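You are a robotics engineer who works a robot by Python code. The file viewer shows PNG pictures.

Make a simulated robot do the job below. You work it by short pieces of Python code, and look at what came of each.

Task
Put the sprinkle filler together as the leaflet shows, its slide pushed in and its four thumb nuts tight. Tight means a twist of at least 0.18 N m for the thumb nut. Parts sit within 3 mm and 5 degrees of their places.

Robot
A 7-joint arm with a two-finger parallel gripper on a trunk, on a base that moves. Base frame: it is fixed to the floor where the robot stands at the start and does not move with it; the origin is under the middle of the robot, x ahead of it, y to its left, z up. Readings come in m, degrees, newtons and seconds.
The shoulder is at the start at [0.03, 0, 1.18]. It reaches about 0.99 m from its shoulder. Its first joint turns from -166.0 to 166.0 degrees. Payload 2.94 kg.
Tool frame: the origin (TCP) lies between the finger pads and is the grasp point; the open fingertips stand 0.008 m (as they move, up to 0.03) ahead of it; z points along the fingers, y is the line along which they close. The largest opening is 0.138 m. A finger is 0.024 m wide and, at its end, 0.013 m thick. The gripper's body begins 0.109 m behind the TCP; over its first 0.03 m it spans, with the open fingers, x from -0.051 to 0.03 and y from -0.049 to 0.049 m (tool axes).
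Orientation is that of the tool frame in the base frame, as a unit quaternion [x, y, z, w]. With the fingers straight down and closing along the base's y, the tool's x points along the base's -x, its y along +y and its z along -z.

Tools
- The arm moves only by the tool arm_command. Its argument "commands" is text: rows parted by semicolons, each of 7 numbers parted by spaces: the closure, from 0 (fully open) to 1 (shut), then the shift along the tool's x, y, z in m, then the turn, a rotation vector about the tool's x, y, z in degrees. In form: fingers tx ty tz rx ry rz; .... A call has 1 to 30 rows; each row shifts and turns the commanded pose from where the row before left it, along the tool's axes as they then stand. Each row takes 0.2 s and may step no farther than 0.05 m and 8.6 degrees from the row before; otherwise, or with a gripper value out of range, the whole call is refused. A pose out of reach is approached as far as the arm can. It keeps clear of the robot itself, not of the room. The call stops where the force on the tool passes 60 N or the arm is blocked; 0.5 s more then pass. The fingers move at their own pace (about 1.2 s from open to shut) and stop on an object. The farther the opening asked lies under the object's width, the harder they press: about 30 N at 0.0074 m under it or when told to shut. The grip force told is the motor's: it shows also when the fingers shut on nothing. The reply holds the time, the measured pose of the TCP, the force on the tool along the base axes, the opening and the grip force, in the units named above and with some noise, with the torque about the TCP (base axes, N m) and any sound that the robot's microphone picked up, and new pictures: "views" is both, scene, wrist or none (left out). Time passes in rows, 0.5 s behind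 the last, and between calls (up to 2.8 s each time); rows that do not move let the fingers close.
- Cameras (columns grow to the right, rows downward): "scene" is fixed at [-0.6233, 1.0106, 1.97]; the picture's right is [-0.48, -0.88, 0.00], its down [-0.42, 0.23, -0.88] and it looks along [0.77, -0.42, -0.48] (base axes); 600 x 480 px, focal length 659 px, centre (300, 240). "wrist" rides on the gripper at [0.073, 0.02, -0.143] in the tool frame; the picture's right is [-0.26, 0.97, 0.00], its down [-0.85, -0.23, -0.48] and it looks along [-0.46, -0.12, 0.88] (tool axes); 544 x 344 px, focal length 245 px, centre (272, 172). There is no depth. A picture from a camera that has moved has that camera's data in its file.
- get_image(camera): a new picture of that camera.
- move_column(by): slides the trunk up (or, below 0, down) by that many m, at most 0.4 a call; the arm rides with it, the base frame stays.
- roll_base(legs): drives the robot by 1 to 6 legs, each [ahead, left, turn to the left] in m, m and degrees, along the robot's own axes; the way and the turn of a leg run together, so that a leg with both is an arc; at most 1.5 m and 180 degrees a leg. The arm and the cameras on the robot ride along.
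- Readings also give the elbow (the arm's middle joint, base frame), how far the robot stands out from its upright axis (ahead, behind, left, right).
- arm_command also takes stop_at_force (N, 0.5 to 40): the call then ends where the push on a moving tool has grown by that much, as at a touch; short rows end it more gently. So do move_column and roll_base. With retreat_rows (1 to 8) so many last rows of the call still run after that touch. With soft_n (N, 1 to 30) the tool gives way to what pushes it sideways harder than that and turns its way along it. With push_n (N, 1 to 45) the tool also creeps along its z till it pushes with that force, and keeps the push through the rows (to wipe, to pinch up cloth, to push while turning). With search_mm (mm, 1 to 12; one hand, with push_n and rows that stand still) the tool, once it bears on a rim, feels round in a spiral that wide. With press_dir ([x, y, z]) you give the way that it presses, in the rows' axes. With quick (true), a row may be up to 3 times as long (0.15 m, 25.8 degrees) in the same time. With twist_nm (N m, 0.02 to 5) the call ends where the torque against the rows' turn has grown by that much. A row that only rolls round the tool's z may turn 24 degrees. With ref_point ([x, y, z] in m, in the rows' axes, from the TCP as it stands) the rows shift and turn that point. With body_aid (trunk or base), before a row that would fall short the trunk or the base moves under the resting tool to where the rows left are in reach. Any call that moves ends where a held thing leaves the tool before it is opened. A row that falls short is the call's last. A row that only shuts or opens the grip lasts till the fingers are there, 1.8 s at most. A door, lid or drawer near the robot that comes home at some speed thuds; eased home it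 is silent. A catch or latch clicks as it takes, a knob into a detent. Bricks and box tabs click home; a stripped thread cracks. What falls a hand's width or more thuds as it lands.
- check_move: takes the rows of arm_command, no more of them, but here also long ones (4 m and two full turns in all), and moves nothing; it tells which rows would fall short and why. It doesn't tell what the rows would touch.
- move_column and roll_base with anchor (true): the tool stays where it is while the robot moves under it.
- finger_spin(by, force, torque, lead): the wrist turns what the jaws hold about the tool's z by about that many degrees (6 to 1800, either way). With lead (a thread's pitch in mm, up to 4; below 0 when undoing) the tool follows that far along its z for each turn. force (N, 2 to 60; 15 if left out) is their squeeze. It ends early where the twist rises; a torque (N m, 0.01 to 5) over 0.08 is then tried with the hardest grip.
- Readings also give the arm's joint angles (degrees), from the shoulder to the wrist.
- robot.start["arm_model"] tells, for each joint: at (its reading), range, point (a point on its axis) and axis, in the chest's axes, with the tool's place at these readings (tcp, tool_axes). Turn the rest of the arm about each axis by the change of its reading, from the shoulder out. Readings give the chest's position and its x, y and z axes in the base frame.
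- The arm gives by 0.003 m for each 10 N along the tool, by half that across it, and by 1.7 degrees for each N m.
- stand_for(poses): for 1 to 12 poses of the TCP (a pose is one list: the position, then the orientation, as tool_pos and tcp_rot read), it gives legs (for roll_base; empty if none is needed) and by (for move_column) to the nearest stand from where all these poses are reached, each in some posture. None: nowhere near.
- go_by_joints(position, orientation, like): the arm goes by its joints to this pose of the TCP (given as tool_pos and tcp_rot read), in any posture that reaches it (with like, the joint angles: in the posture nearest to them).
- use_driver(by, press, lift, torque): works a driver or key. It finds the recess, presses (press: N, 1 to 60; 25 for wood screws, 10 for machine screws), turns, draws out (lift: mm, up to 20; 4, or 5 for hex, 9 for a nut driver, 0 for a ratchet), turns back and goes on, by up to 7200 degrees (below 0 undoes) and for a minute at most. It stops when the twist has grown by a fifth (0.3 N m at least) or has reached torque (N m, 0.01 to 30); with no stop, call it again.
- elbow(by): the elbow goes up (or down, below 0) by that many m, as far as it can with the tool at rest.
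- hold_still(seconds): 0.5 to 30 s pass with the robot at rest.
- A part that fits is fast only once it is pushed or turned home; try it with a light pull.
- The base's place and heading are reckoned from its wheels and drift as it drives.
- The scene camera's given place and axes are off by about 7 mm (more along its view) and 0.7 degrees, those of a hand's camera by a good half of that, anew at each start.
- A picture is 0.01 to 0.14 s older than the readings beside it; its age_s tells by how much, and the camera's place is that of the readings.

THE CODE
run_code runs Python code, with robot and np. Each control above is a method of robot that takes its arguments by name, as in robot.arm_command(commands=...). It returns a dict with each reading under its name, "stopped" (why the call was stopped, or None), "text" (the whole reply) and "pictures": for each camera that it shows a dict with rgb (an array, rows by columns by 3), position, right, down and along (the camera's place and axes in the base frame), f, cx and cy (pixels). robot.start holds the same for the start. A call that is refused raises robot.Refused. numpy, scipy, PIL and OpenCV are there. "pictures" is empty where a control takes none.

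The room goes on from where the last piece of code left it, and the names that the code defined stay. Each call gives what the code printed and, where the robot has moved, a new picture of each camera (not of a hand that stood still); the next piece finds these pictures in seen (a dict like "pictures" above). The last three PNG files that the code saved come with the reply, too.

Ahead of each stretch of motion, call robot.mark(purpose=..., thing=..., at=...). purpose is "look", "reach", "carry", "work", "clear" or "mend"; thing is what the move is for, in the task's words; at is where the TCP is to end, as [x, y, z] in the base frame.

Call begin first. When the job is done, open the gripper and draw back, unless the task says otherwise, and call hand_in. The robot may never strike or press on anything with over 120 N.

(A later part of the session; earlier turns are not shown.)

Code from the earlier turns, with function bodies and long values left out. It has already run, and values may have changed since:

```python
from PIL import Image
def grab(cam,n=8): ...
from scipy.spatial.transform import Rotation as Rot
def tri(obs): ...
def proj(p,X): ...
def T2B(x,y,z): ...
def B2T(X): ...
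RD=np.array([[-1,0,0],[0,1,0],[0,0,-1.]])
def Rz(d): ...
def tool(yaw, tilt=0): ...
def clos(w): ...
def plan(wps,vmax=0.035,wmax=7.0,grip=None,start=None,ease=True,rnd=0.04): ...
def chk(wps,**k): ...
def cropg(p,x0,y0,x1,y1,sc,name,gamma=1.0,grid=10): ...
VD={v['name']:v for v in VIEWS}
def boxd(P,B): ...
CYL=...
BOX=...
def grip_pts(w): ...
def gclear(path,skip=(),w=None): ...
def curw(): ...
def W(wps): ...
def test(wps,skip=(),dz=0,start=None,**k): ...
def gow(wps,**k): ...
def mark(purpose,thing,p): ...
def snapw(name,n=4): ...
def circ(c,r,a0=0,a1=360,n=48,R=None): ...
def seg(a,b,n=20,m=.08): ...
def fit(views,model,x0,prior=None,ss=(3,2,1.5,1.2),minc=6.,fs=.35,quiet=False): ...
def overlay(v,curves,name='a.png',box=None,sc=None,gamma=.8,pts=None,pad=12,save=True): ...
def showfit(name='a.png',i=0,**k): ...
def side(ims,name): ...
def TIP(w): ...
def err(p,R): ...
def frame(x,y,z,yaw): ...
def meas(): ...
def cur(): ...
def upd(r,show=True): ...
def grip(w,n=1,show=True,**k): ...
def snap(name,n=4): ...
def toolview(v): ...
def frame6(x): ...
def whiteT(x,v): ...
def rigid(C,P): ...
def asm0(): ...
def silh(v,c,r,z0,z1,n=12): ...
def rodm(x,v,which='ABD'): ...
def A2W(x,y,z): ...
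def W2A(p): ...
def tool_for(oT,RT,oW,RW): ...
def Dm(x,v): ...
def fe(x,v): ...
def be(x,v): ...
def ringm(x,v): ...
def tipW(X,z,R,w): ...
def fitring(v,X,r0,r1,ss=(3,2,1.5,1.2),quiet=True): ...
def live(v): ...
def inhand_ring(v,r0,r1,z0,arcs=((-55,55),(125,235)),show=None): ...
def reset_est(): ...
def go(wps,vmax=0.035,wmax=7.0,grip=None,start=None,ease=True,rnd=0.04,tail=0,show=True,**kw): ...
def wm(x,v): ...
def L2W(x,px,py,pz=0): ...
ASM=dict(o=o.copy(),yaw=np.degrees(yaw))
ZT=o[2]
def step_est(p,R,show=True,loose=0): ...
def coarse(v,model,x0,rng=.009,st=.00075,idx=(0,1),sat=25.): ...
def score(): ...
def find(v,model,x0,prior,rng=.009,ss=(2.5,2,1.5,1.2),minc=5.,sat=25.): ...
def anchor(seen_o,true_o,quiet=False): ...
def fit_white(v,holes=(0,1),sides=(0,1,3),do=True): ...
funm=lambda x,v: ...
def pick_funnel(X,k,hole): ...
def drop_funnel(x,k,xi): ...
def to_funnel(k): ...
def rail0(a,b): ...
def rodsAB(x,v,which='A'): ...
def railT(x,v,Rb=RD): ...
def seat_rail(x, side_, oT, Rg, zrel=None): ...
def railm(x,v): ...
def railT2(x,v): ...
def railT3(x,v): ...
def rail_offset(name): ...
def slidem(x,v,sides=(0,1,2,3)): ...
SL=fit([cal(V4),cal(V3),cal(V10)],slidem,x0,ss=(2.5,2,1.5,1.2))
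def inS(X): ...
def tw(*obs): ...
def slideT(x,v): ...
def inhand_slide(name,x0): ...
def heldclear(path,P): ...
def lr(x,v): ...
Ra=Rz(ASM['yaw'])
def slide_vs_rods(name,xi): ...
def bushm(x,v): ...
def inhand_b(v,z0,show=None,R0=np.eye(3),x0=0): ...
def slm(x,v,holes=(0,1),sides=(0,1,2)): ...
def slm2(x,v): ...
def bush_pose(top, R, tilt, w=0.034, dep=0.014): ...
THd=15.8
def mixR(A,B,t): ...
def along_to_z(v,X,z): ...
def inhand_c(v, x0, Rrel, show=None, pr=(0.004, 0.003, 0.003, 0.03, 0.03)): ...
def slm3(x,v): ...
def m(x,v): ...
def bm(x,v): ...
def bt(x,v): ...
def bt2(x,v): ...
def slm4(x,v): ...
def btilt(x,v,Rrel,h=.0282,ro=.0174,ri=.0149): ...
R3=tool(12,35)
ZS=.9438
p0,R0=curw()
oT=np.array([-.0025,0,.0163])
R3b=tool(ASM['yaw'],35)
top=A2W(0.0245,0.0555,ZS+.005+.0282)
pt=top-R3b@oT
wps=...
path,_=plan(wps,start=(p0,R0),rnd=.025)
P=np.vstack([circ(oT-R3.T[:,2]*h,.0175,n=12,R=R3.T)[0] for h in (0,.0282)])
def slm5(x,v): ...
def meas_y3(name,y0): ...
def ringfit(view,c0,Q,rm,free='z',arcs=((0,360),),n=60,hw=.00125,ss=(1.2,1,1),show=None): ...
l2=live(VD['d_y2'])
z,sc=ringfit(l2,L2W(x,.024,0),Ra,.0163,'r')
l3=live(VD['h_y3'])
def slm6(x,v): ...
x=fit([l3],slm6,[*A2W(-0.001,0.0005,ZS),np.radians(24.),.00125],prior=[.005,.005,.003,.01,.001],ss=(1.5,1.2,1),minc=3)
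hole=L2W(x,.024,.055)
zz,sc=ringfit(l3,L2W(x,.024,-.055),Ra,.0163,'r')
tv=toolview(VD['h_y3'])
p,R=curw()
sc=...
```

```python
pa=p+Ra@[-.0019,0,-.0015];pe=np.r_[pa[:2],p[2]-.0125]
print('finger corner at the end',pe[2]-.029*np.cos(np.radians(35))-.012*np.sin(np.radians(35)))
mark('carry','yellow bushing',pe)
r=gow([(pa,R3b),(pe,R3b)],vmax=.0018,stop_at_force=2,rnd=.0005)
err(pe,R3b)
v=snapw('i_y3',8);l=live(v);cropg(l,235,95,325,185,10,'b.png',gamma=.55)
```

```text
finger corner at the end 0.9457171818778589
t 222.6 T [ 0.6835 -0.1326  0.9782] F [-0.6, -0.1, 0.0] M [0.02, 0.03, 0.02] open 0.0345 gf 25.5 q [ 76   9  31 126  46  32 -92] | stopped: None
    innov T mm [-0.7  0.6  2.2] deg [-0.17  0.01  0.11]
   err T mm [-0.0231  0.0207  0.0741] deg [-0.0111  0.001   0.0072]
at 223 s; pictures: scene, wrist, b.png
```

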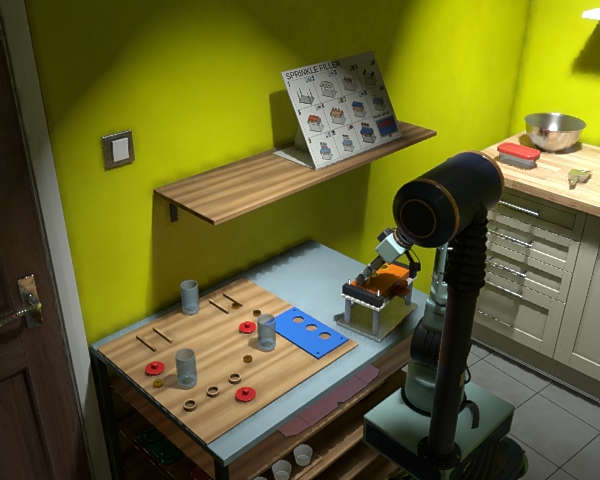

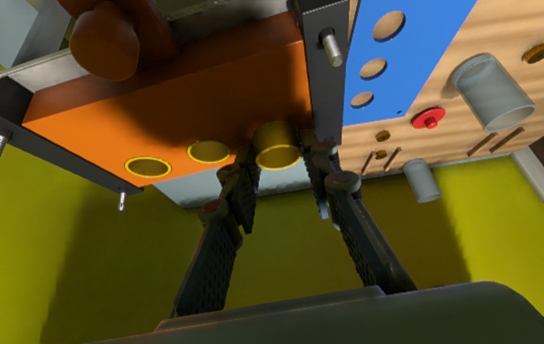

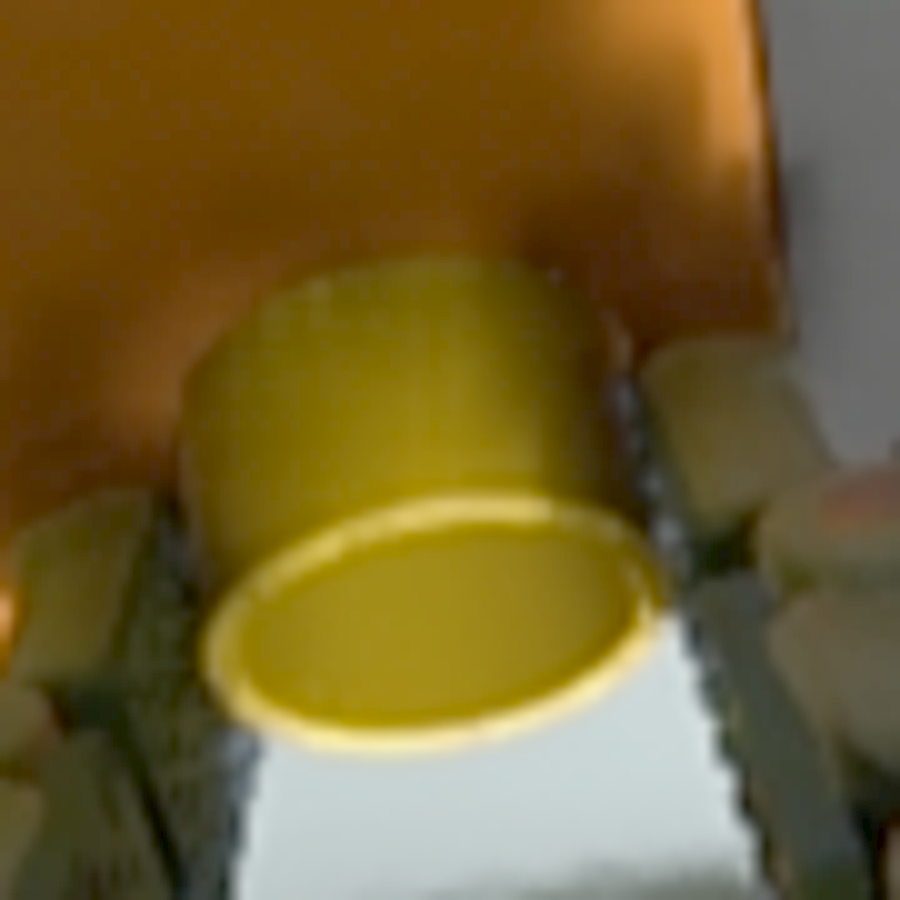

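```python
mark('clear','yellow bushing',pe+[0,0,.03])
grip(.044)
v=snapw('d_y3',6);l=live(v)
cropg(v,110,100,340,200,4,'a.png',gamma=.6)
ims=[]
for nm in ('h_y1','h_y2b','h_y3'):
    ll=live(VD[nm]);cs=[circ(A2W(-.085,0,z_),.011,n=24) for z_ in (.944,)]
    ims.append(overlay(ll,cs,save=False,pad=45,sc=4))
side(ims,'b.png')
def knm(x,v): return [circ(x[:3],x[3],n=30)]
l1=live(VD['h_y1']);l2=live(VD['h_y2b']);l3=live(VD['h_y3'])
X,e=tri([(l1,128,114),(l2,227,6),(l3,103,22)]);print(W2A(X),e)
```

```text
t 223.2 T [ 0.6828 -0.1319  0.9778] F [-0.09, -0.07, -0.15] M [0.03, -0.04, 0.01] open 0.0443 gf 0.0 q [ 76  10  31 127  47  32 -92] | stopped: None
[-0.0785 -0.0004  0.9484] [0.0027, 0.0036, 0.0015]
at 223 s; pictures: scene, wrist, a.png, b.png
```

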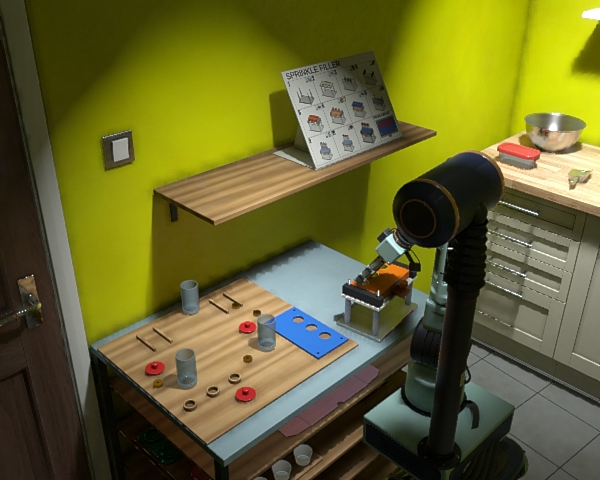

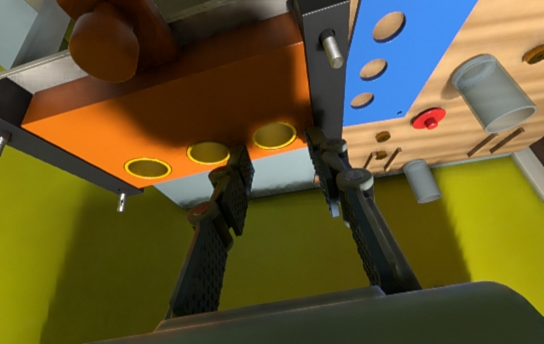

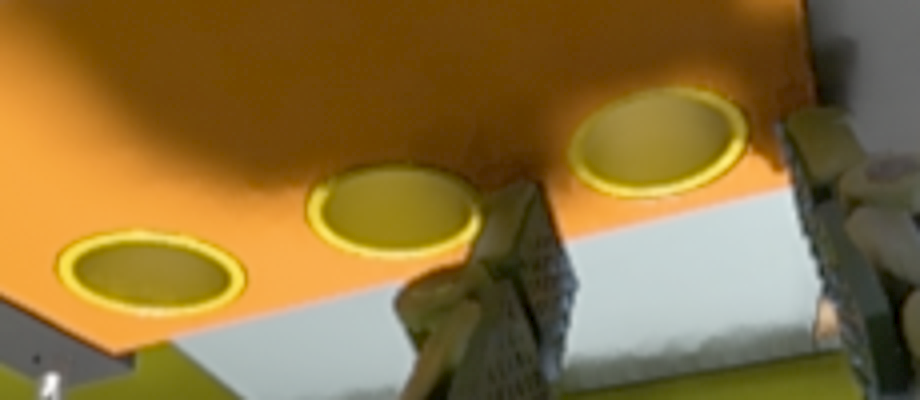

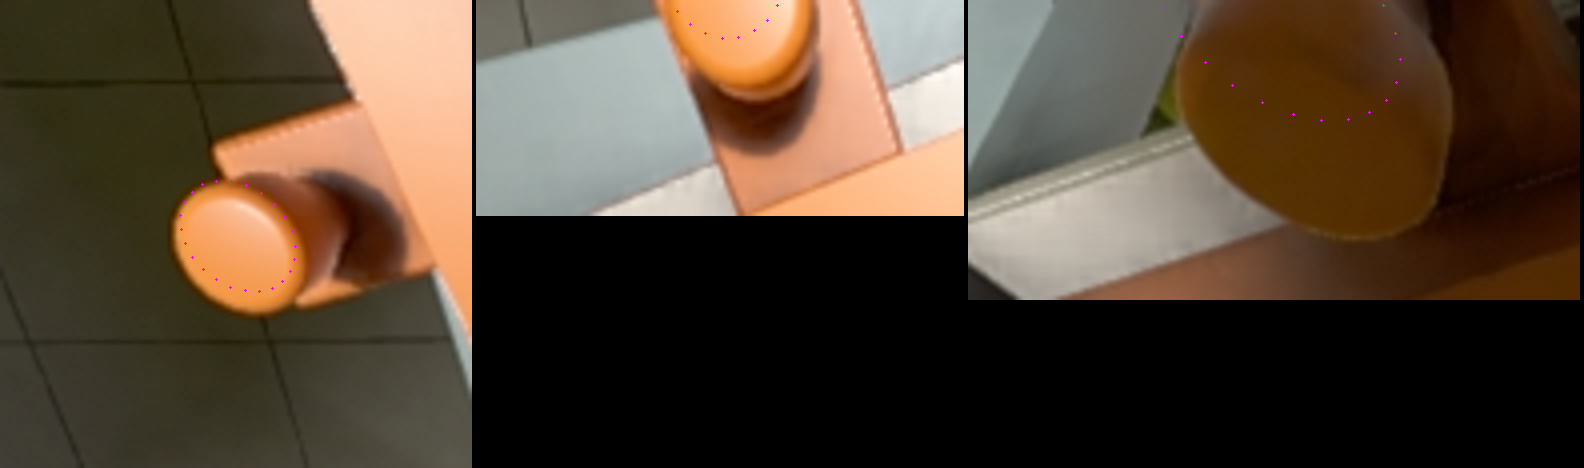

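```python
def asmclear(path,P=None,zt=.944,knob=True):
    best={}
    for i,(p,R,*g) in enumerate(path):
        Q=p+(grip_pts((1-g[0])*.138) if P is None else P)@R.T;Q=(Q-np.r_[ASM['o'][:2],0])@Ra
        d=boxd(Q,np.array([[-.0625,-.112,.8],[.0625,.112,zt]])).min()
        a=np.hypot(Q[:,0]+.081,Q[:,1])-.012;b=Q[:,2]-.951;k=np.where((a<0)&(b<0),np.maximum(a,b),np.hypot(np.maximum(a,0),np.maximum(b,0))).min()
        for n_,d_ in (('asm',d),('knob',k)):
            if d_<best.get(n_,(9,))[0]: best[n_]=(round(float(d_),4),i)
    print(best)
Rb=tool(THd-.5,0)
cB=T2B(.762,.032,.8178)
ph=cB+Rz(THd-.5)@[-.027,0,0];ph[2]=.8178+.012+TIP(.133)
p0,R0=curw()
wps=[(p0+[0,0,.035],mixR(R0,Rb,.1),clos(.046)),(T2B(.72,-.02,1.015),mixR(R0,Rb,.75),clos(.085)),(np.r_[ph[:2],.96],Rb,clos(.12)),(ph+[0,0,.04],Rb,clos(.133)),(ph,Rb,clos(.133))]
o=test(wps);chk(W(wps));path,_=plan(wps,start=(p0,R0));asmclear(path)
asmclear([(ph-[0,0,.018],Rb,clos(.133))]);gclear([(ph-[0,0,.018],Rb,clos(.133))],skip=('blue',))
```

```text
13 rows; min shelf 0.098 wall 0.361  ikerr 0.0000  q4min 105 q6 37..55
near: [((0.0119, 12), 'blue'), ((0.012, 0), 'A'), ((0.018, 12), 'board')]
13 rows: every row is in reach
{'asm': (0.0134, 11), 'knob': (0.074, 0)}
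{'asm': (0.0134, 0), 'knob': (0.1796, 0)}
near: [((-0.0, 0), 'board')]
at 223 s; pictures: scene, wrist
```

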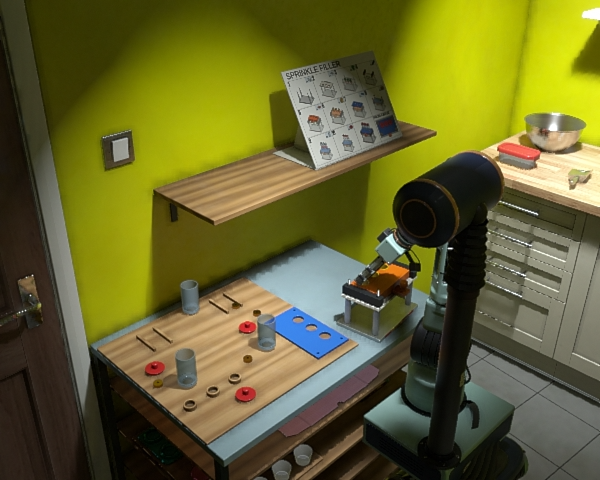

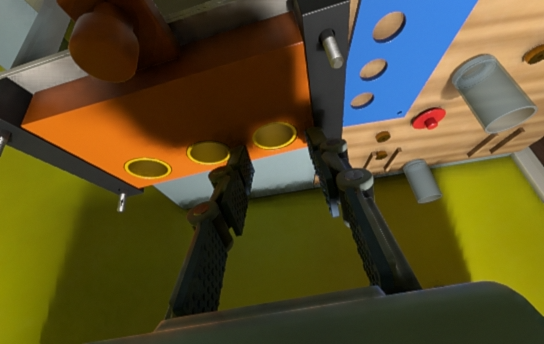

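```python
wps=[(p0+[0,0,.04],mixR(R0,Rb,.1),clos(.046)),(T2B(.72,-.02,1.015),mixR(R0,Rb,.75),clos(.075)),(np.r_[ph[:2],.96],Rb,clos(.10)),(ph+[0,0,.04],Rb,clos(.115)),(ph,Rb,clos(.133))]
mark('reach','blue plate',ph-[0,0,.016])
r=gow(wps,rnd=.03,tail=1)
v=snapw('bl',6);l=live(v)
def bluem(x,v,ends=(-1,),big=(-1,0),sides=True):
    # plate frame: x along its length (ahead), big holes at -y
    o,R=frame(*x[:4]);P=lambda a,b:o+R@[a,b,0];a=BL[0]/2;b=BL[1]/2;out=[]
    for e in ends: out+=[seg(P(e*a,-b),P(e*a,b),24)]+[circ(P(e*.097,s*.048),BL[2],n=10) for s in(-1,1)]
    if sides: out+=[seg(P(-a,s*b),P(-.045,s*b),14) for s in(-1,1)]
    return out+[circ(P(k*.055,-BL[4]),BL[3],n=30) for k in big]
BL=[.2242,.1247,.0037,.0155,.024]
x,sc=find(l,bluem,[*cB,np.radians(THd-.5)],[.005,.005,.003,.02]);print(sc,B2T(x[:3]),np.degrees(x[3])-THd)
showfit('a.png',pad=25)
```

```text
t 226.2 T [0.7402 0.0343 0.839 ] F [0.0, -0.3, -0.1] M [-0.01, -0.02, -0.03] open 0.1327 gf 0.0 q [ 28  34  25 110 -21  41   9] | stopped: None
    innov T mm [ 1.1  1.1 -0.9] deg [-0.1   0.04 -0.08]
0.4318181818181818 [0.7613 0.0311 0.8185] -0.6617261941254
at 226 s; pictures: scene, wrist, a.png
```

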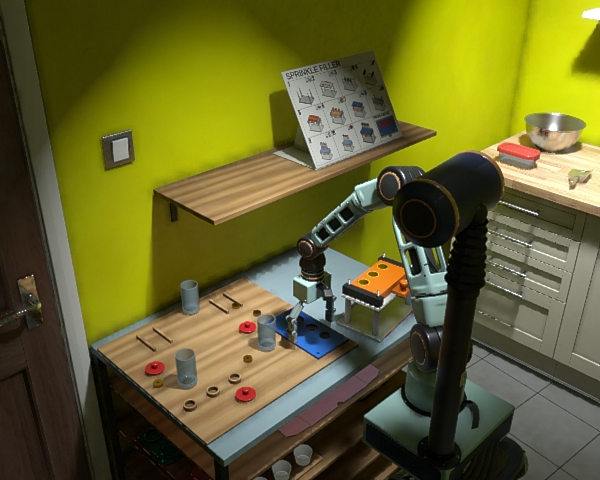

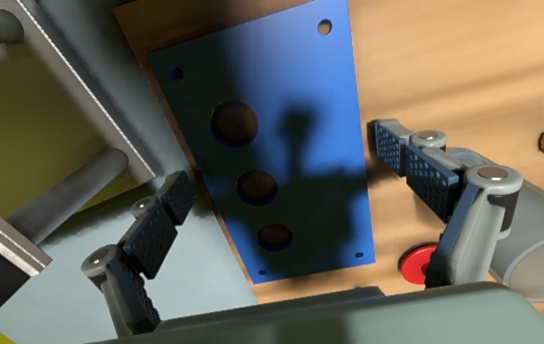

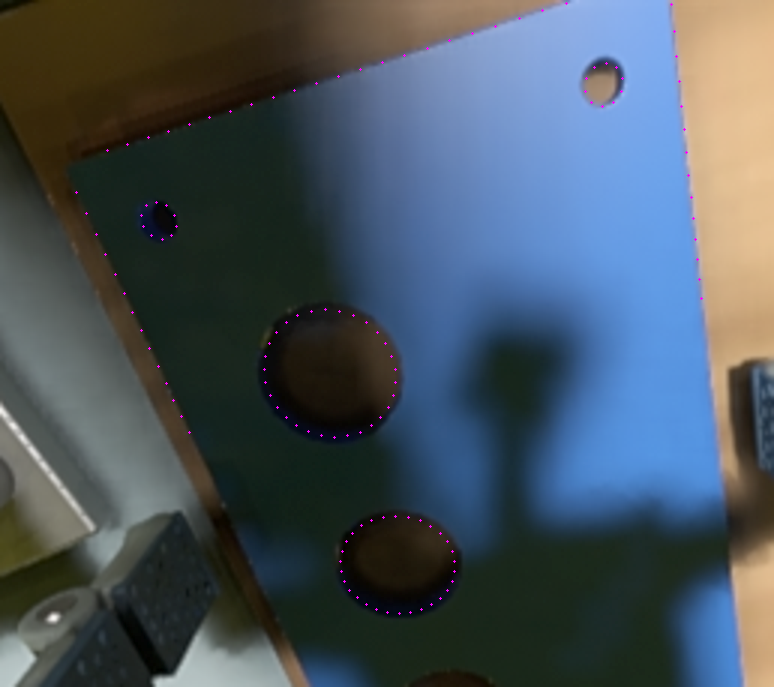

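```python
def bluef(x,v):
    o,R=frame(*x[:4]);P=lambda a,b:o+R@[a,b,0];a=x[4]/2;b=x[5]/2
    return [seg(P(e*a,-b),P(e*a,b),24) for e in(-1,1)]+[circ(P(e*.097,s*.048),x[6],n=10) for s in(-1,1) for e in(-1,1)]+[seg(P(-a,s*b),P(a,s*b),40,m=.03) for s in(-1,1)]+[circ(P(k*.055,-x[8]),x[7],n=30) for k in(-1,0,1)]
xb=fit([l],bluef,[*x[:4],.2242,.1247,.004,.0168,.024],prior=[.005,.005,.003,.02,.0005,.0005,.001,.002,.001],ss=(2.5,2,1.5,1.2),minc=3);print(score(),B2T(xb[:3]),np.degrees(xb[3])-THd,xb[4:])
showfit('a.png',pad=10,gamma=.55)
p,R=curw();print('plate centre in tool',R.T@(xb[:3]-p)*1e3,'yaw diff',np.degrees(xb[3])-np.degrees(np.arctan2(-R[1,0],-R[0,0])))
```

```text
fit n=249/258 med 0.14 px 0.8643410852713178 [0.761  0.0316 0.8188] -0.33141887051110075 [0.2234 0.1244 0.004  0.0171 0.0241]
plate centre in tool [-25.7658  -0.6598  21.006 ] yaw diff 0.19072764719716773
at 226 s; pictures: a.png
```

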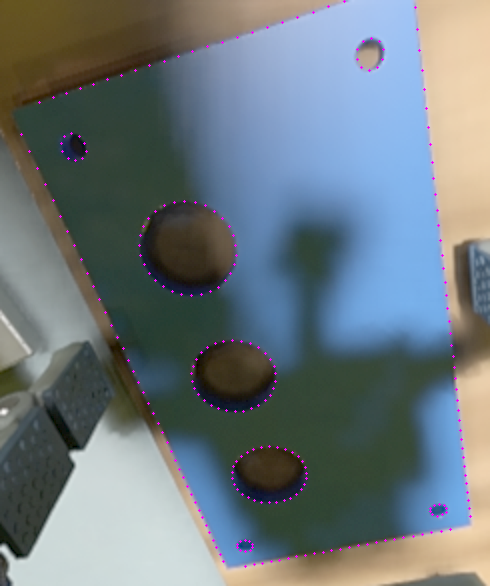

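```python
BL=[xb[4],xb[5],xb[6],xb[7],xb[8]]
Rb=tool(np.degrees(xb[3]),0)
pc=L2W(xb,-.0275,0);pc[2]=p[2]
pe=pc-[0,0,.0215]
mark('reach','blue plate',pc-[0,0,.017])
r=gow([(pc-[0,0,.006],Rb),(pe,Rb)],vmax=.003,stop_at_force=3,rnd=.002)
err(pe,Rb)
v=snapw('bl2',6);l=live(v);p,R=curw()
x2=fit([l],lambda x,v:bluef(np.r_[x,BL],v),xb[:4],prior=[.005,.005,.005,.02],ss=(4,3,2,1.5,1.2),minc=3);print(score(),'plate centre in tool',R.T@(x2[:3]-p)*1e3,B2T(p))
showfit('a.png',pad=40,gamma=.55)
```

```text
t 228.5 T [0.7381 0.0337 0.8178] F [0.0, -0.5, 2.9] M [0.15, 0.03, -0.04] open 0.1327 gf 0.6 q [ 29  36  25 110 -24  39  11] | stopped: None
    innov T mm [-0.1  0.9  0.5] deg [-0.06 -0.04 -0.25]
   err T mm [-0.0029  0.0305  0.019 ] deg [-0.0039 -0.0026 -0.0158]
fit n=249/258 med 0.19 px 0.8178294573643411 plate centre in tool [-27.7305   0.9337   0.8823] [0.7335 0.0317 0.8183]
at 229 s; pictures: scene, wrist, a.png
```

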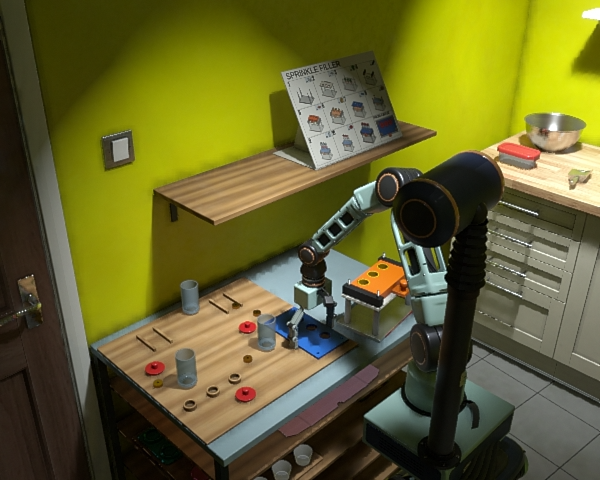

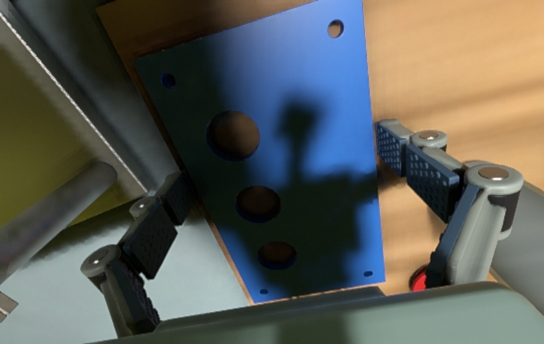

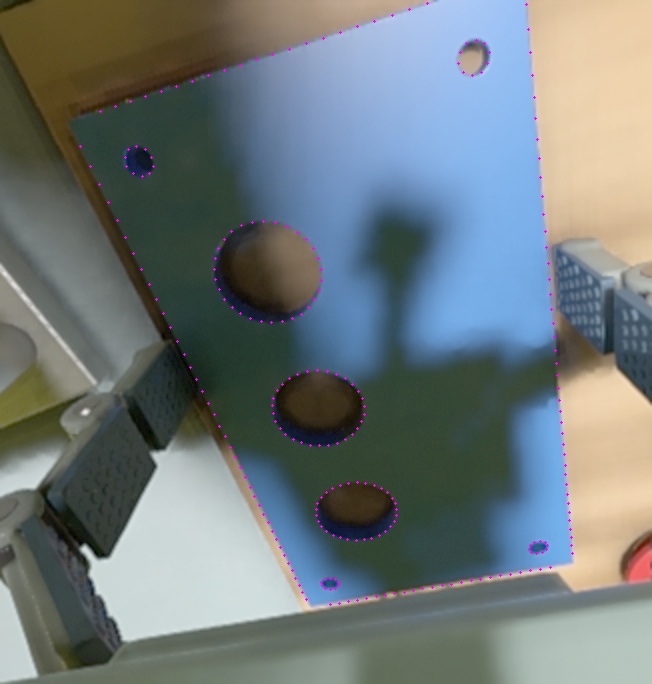

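```python
pg=p+R@[0,.0009,-.0035]
mark('reach','blue plate',pg)
r=gow([(pg,Rb,clos(.133))],vmax=.004,ease=False,tail=1)
r=grip(.114,2)
v=snapw('g_bl',6);l=live(v);p,R=curw()
x2=fit([l],lambda x,v:bluef(np.r_[x,BL],v),x2[:4],prior=[.005,.005,.005,.02],ss=(4,3,2,1.5,1.2),minc=3);print(score(),'plate centre in tool',R.T@(x2[:3]-p)*1e3,B2T(p))
side([np.array(Image.fromarray(v['rgb'][150:250,130:230]).resize((700,700),Image.BICUBIC)),np.array(Image.fromarray(v['rgb'][100:200,345:445]).resize((700,700),Image.BICUBIC))],'a.png')
```

```text
t 229.2 T [0.7373 0.0325 0.8214] F [-0.9, -0.8, -0.7] M [-0.02, 0.0, -0.02] open 0.1327 gf 0.1 q [ 29  36  25 110 -23  39  11] | stopped: None
    innov T mm [-0.9 -0.9  0. ] deg [-0.07 -0.04 -0.23]
t 230.2 T [0.7371 0.0344 0.8236] F [-0.45, 0.36, 2.2] M [-0.04, -0.18, -0.03] open 0.1247 gf 30.2 q [ 29  36  25 110 -23  39  11] | stopped: None
fit n=250/258 med 0.19 px 0.8255813953488372 plate centre in tool [-28.6494  -0.1215   4.5351] [0.7335 0.0326 0.8218]
at 230 s; pictures: scene, wrist, a.png
```

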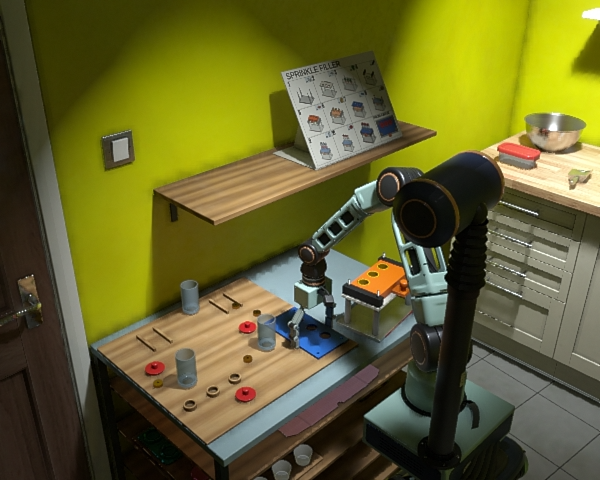

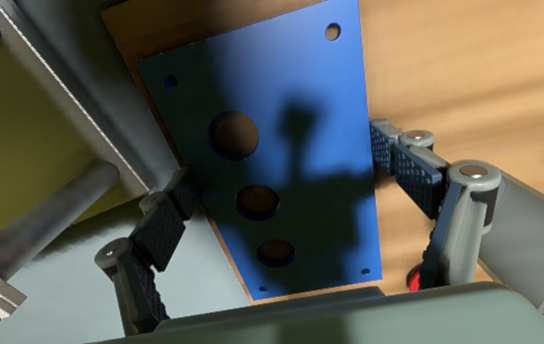

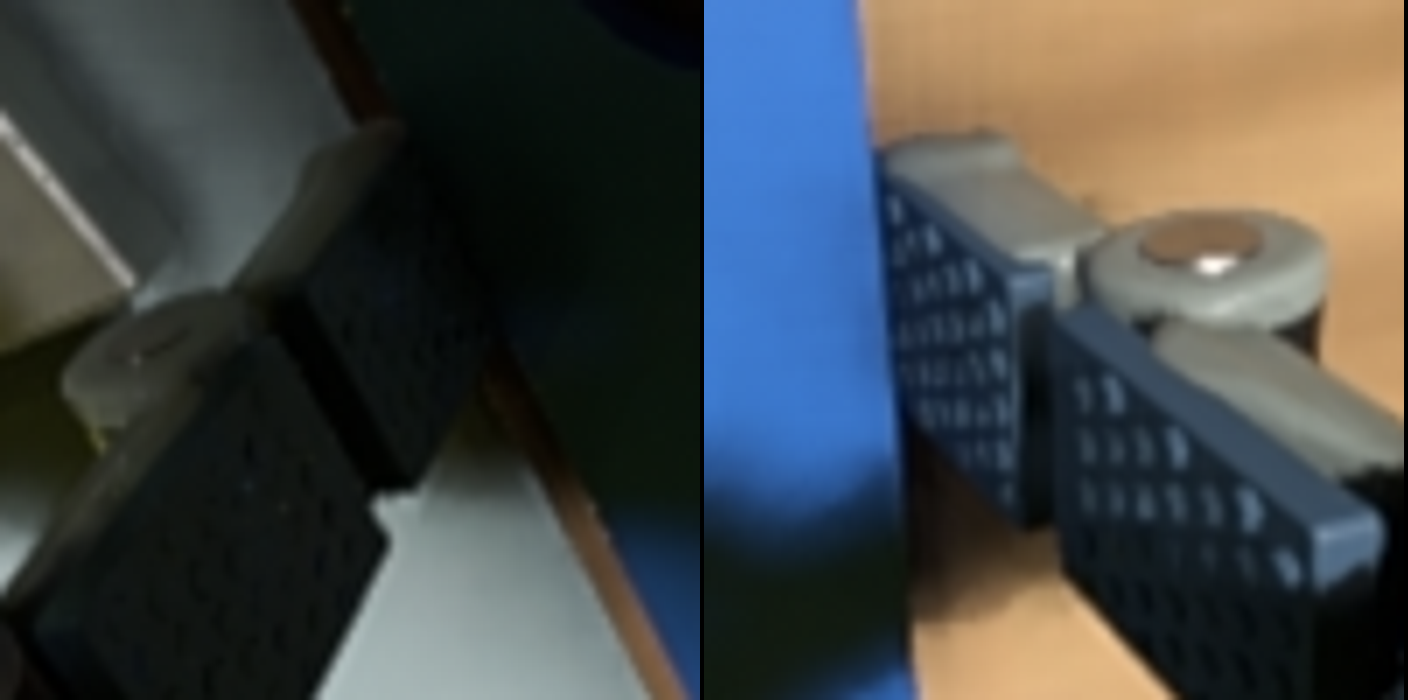

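```python
BOX.pop('blue',None)
mark('carry','blue plate',A2W(0,-.028,.957))
r=gow([(p+[0,0,.016],Rb)],vmax=.008,tail=2)
def blue_in_hand(v,x0,show=None,ss=(3,2,1.5,1.2),model=None):
    tv=toolview(v)
    def m(x,v):
        Q=Rot.from_rotvec(x[3:6]).as_matrix()@RD.T;o=np.array(x[:3]);P=lambda a,b:o+Q@[a,b,0];a=BL[0]/2;b=BL[1]/2
        return [seg(P(e*a,-b),P(e*a,b),24) for e in(-1,1)]+[circ(P(e*.097,s*.048),BL[2],n=10,R=Q) for s in(-1,1) for e in(-1,1)]+[seg(P(-a,s*b),P(-.045,s*b),14,m=.03) for s in(-1,1)]+[seg(P(0,s*b),P(a,s*b),16,m=.03) for s in(-1,1)]+[circ(P(k*.055,-BL[4]),BL[3],n=24,R=Q) for k in(-1,0,1)]
    x=fit([tv],m,x0,prior=[.005,.005,.005,.03,.05,.03],ss=ss,minc=3);print('%.2f'%score(),'in hand',x[:3]*1e3,np.degrees(x[3:]))
    if show: showfit(show,pad=15,gamma=.6)
    return x
xg=blue_in_hand(VD['g_bl'],[-.0286,0,.0045,0,0,0])
v=snapw('l_bl',6);xl=blue_in_hand(v,xg,'a.png',ss=(5,4,3,2,1.5,1.2))
```

```text
t 231.7 T [0.7375 0.0331 0.8381] F [-0.27, -0.09, -1.84] M [-0.01, 0.06, -0.01] open 0.1247 gf 30.1 q [ 30  34  26 110 -22  41  10] | stopped: None
    innov T mm [-0.3 -0.1  0.5] deg [-0.11  0.06 -0.26]
fit n=213/220 med 0.15 px 0.87 in hand [-28.6764  -0.1349   4.3845] [ 0.0154  0.2298 -0.0184]
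fit n=215/220 med 0.16 px 0.87 in hand [-28.7196  -0.1356   4.4737] [-0.0374  0.1681 -0.0027]
at 232 s; pictures: scene, wrist, a.png
```

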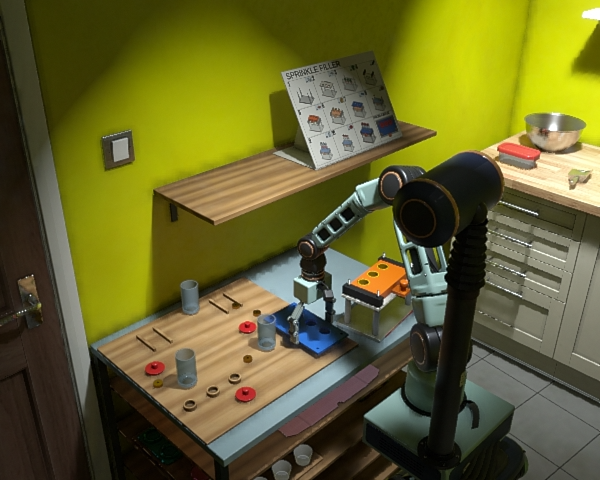

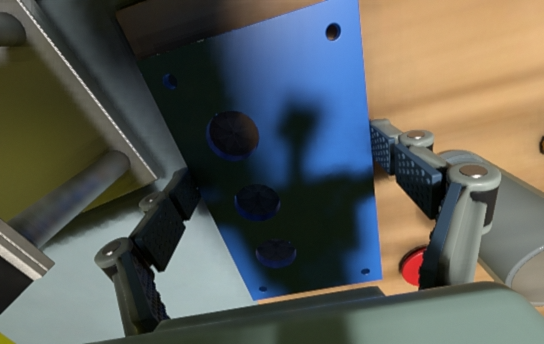

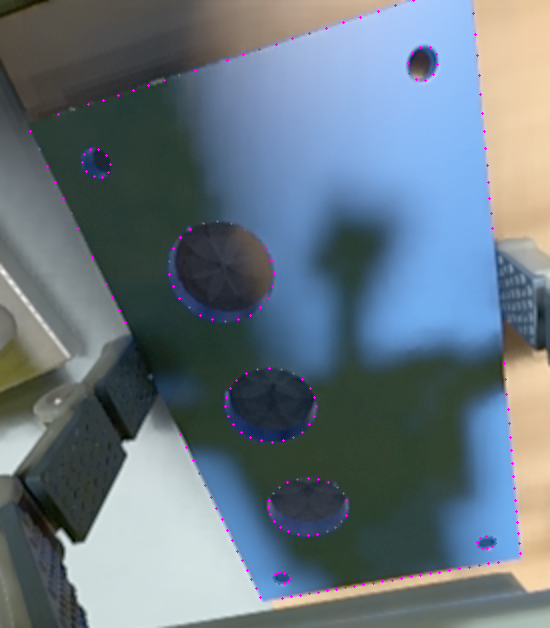

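```python
oT=xl[:3].copy();QT=RD.T
Rp=tool(ASM['yaw']+90+.15,0)
pt=A2W(0,0.0003,ZT+.0055+.006)-Rp@oT
p0,R0=curw()
wps=[(np.r_[p0[:2],.995],Rb),(np.r_[(p0+pt)[:2]/2,1.005],mixR(Rb,Rp,.55)),(np.r_[pt[:2],.997],Rp),(pt,Rp)]
o=test(wps,vmax=.03,wmax=6,rnd=.015);chk(W(wps),vmax=.03,wmax=6,rnd=.015)
path,_=plan(wps,start=(p0,R0),vmax=.03,wmax=6,rnd=.015)
PB=np.array([oT+QT@[a,b,-.006] for a in np.linspace(-.112,.112,57) for b in np.linspace(-.0622,.0622,32)])
heldclear(path[:-2],PB);asmclear(path,PB);asmclear(path);print(W2A(pt))
```

```text
25 rows; min shelf 0.085 wall 0.358  ikerr 0.0000  q4min 90 q6 40..65
near: [((0.0204, 0), 'board')]
25 rows: every row is in reach
held near: [((0.0237, 22), 'A'), ((0.0237, 22), 'B'), ((0.0237, 22), 'C'), ((0.0237, 22), 'D')]
{'asm': (0.025, 24), 'knob': (0.0192, 24)}
{'asm': (0.0184, 24), 'knob': (0.0138, 24)}
[-0.0001 -0.0284  0.9794]
at 232 s; pictures: scene, wrist
```

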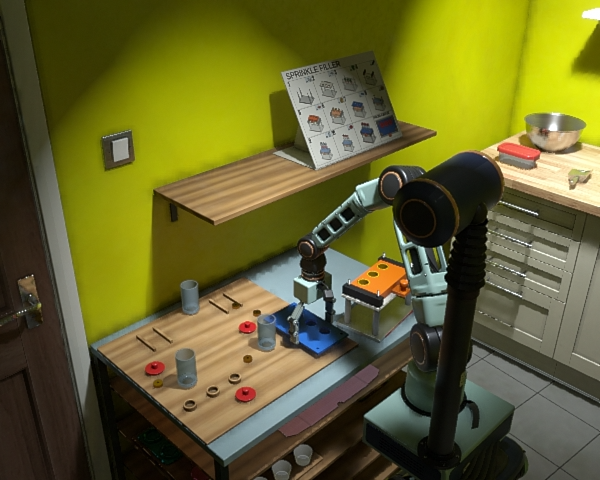

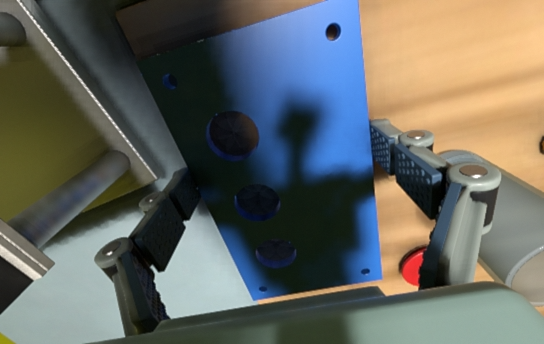

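```python
r=gow(wps,vmax=.03,wmax=6,rnd=.015)
v=snapw('h_bl',8);l=live(v);xl=blue_in_hand(v,xl)
p,R=curw()
cs=[circ(A2W(sx*.048,-.097,ZT),.003,n=12) for sx in(-1,1)]+[circ(A2W(.0245,k*.055,ZS),r_,n=24) for k in(-1,0,1) for r_ in(.0174,.015)]
overlay(l,cs,'a.png',gamma=.6,pad=25)
uv=[proj(l,A2W(sx*.048,-.097,ZT)) for sx in(-1,1)]
side([overlay(l,[circ(A2W(sx*.048,-.097,ZT),.003,n=12)],save=False,sc=16,pad=12,gamma=.6) for sx in(1,-1)],'b.png')
```

```text
t 237.1 T [ 0.6854 -0.2175  0.9809] F [-0.1, -0.3, -1.1] M [-0.01, -0.02, 0.01] open 0.1247 gf 29.8 q [  70   32   44   91  -24   66 -119] | stopped: None
    innov T mm [-1.   1.   1.8] deg [-0.1   0.15 -0.01]
fit n=215/220 med 0.23 px 0.85 in hand [-28.6384  -0.1815   4.3685] [-0.4047  0.0786 -0.0985]
at 237 s; pictures: scene, wrist, a.png, b.png
```

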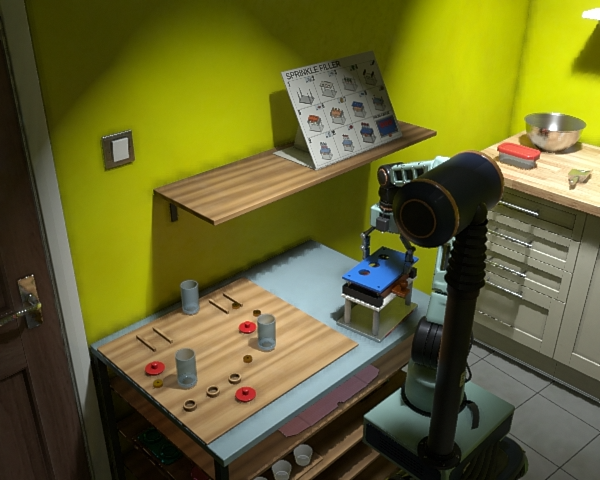

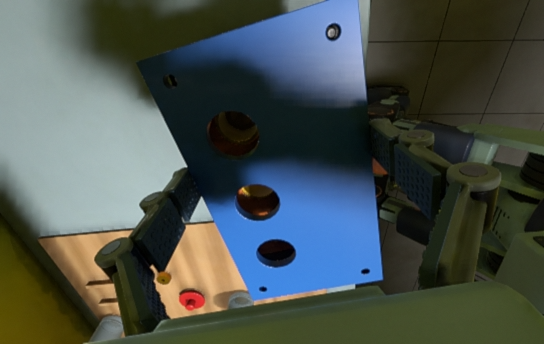

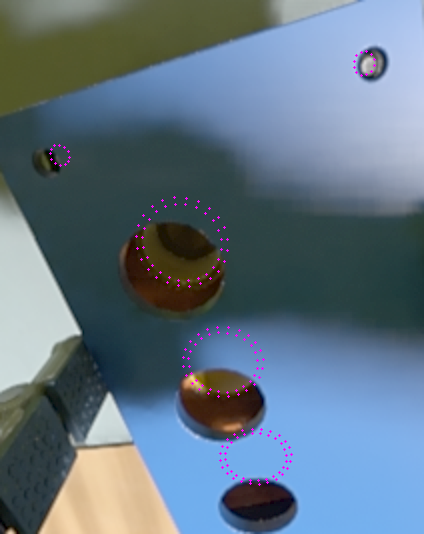

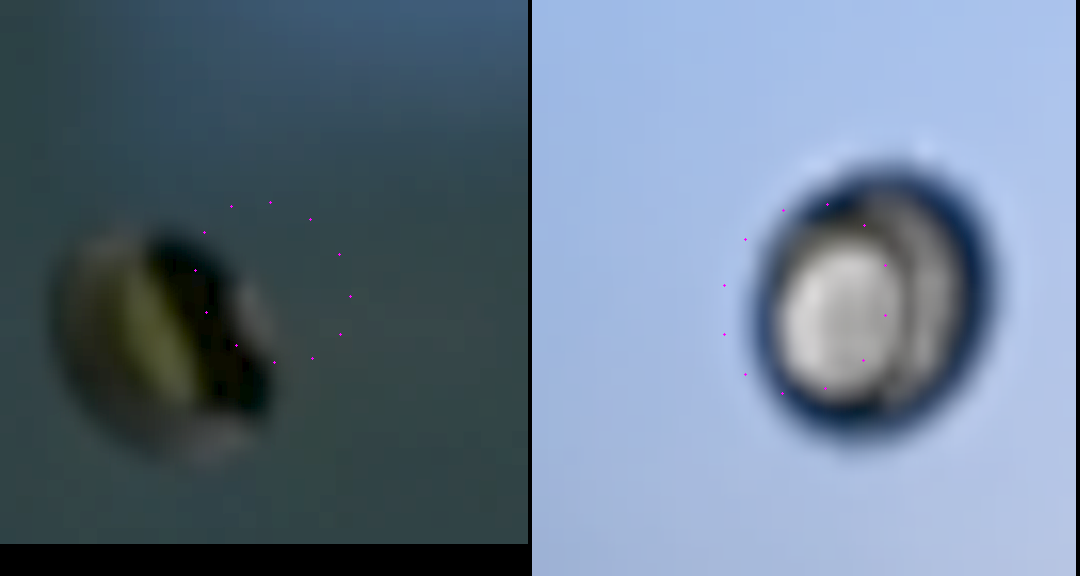

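```python
ims=[]
D=A2W(-.048,-.097,ZT)
def mD(x,v): return [circ([x[0],x[1],ZT],x[2],n=24)]
xd=fit([l],lambda x,v:[circ([x[0],x[1],ZT],x[2],95,265,n=16,R=Ra)],[*(D+Ra@[-.0007,.0007,0])[:2],.0025],prior=[.002,.002,.0003],ss=(1.2,1,1));print(W2A(np.r_[xd[:2],ZT])-W2A(D),xd[2])
ims.append(overlay(l,mD(xd,l),save=False,sc=16,pad=10))
for k,arcs in ((-1,(20,165)),(0,(45,135))):
    c=A2W(.0245,k*.055,ZS)
    z=fit([l],lambda x,v:[circ([x[0],x[1],ZS],.0174,*arcs,n=24,R=Ra)],c[:2],prior=[.002,.002],ss=(3,2,1.5,1.2),minc=2);print(k,W2A(np.r_[z,ZS])*1e3)
    ims.append(overlay(l,[circ([z[0],z[1],ZS],.0174,n=40)],save=False,sc=8,pad=14,gamma=.5))
side(ims,'a.png')
Qw=R@Rot.from_rotvec(xl[3:6]).as_matrix()@RD.T;ow=p+R@xl[:3]
for e in(-1,1):
    for s_ in(-1,1): print(e,s_,W2A(ow+Qw@[e*.097,s_*.048,0])*1e3)
cropg(l,365,110,410,215,8,'b.png',gamma=.6)
```

```text
fit n=16/16 med 0.08 px [-0.001   0.0009  0.    ] 0.002249587654697405
fit n=17/24 med 0.27 px -1 [ 25.5062 -56.5435 943.8   ]
fit n=22/24 med 0.22 px 0 [ 24.3058  -1.6725 943.8   ]
-1 -1 [ 48.2892 -96.3421 975.1826]
-1 1 [-47.7069 -96.7518 975.9336]
1 -1 [ 47.459   97.6559 974.8954]
1 1 [-48.5372  97.2462 975.6464]
at 237 s; pictures: a.png, b.png
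```

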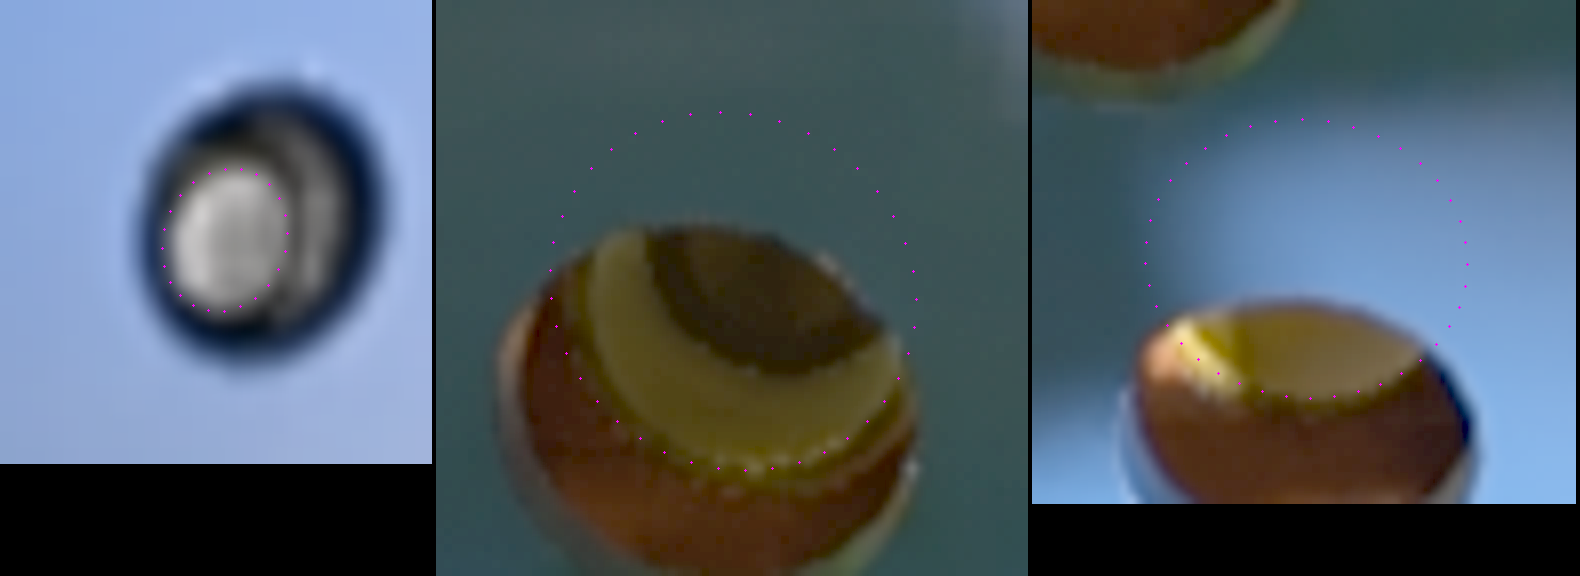

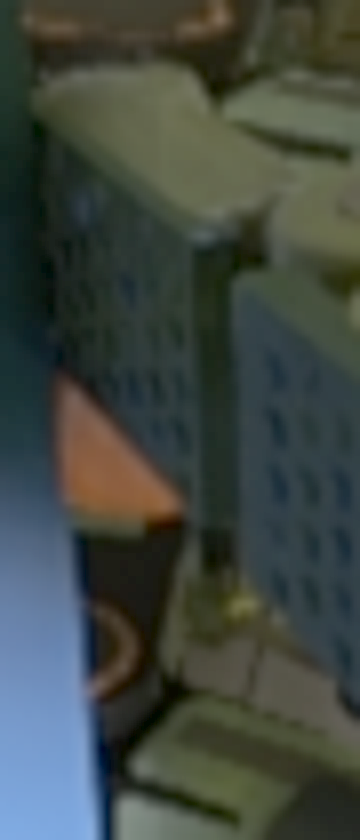

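```python
pa=p+Ra@[-.0012,.00055,-.002]
p1=pa-[0,0,.011];pe=pa-[0,0,.027]
mark('carry','blue plate',pa-[0,0,.0236])
r=gow([(pa,R),(p1,R)],vmax=.0016,stop_at_force=2,rnd=.0005)
err(p1,R)
v=snapw('i_bl',8);l=live(v);xl2=blue_in_hand(v,xl)
side([np.array(Image.fromarray(v['rgb'][65:97,154:186]).resize((512,512),Image.BICUBIC))*2,np.array(Image.fromarray(v['rgb'][16:48,317:349]).resize((512,512),Image.BICUBIC))],'b.png')
```

```text
t 239.4 T [ 0.6835 -0.2183  0.9675] F [-0.6, -0.3, -2.8] M [-0.05, -0.02, 0.04] open 0.1247 gf 30.2 q [  70   32   44   93  -24   65 -119] | stopped: None
    innov T mm [-0.7 -0.1  1.5] deg [-0.09 -0.07 -0.07]
   err T mm [-0.0224 -0.0034  0.0496] deg [-0.0054 -0.0043 -0.0039]
fit n=208/220 med 0.20 px 0.84 in hand [-28.5839  -0.1705   4.5044] [-0.276   0.0157 -0.1071]
at 239 s; pictures: scene, wrist, b.png
```

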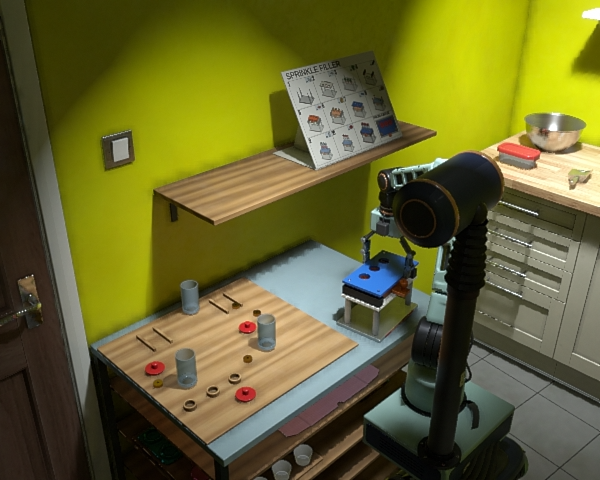

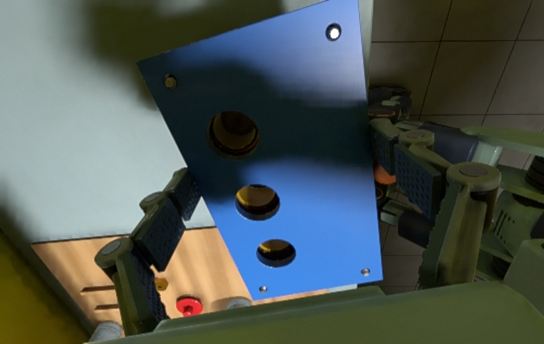

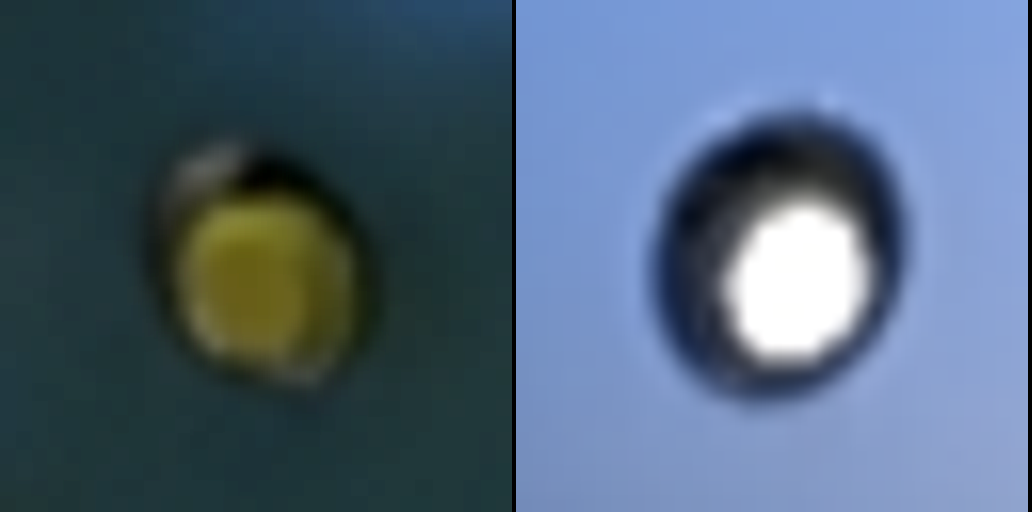

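```python
p,R=curw();pe=p+Ra@[-.0002,.0005,-.0175]
r=gow([(pe,R)],vmax=.003,stop_at_force=4)
err(pe,R)
v=snapw('i_bl2',8);l=live(v);xl2=blue_in_hand(v,xl);p,R=curw();print('plate top',W2A(p+R@xl2[:3]))
s=grab('scene',6);cropg(s,330,230,430,330,9,'c.png')
```

```text
t 241.4 T [ 0.6843 -0.2184  0.9557] F [-0.5, -0.1, 0.6] M [-0.12, -0.02, -0.03] open 0.1247 gf 30.0 q [  70   33   43   93  -25   63 -118] | stopped: stopped in row 8: the force on the tool changed by as much as was asked; the commanded pose now lies on the row's line, as far along as the tool got
    innov T mm [ 0.1 -1.1 -0. ] deg [-0.07  0.01  0.02]
   err T mm [ 0.1229 -0.3799  7.0665] deg [-0.0135  0.0015  0.003 ]
fit n=206/220 med 0.20 px 0.80 in hand [-28.5528  -0.2105   4.5011] [-0.3399 -0.0384 -0.1215]
plate top [-0.0015  0.001   0.9519]
at 241 s; pictures: scene, wrist, c.png
```

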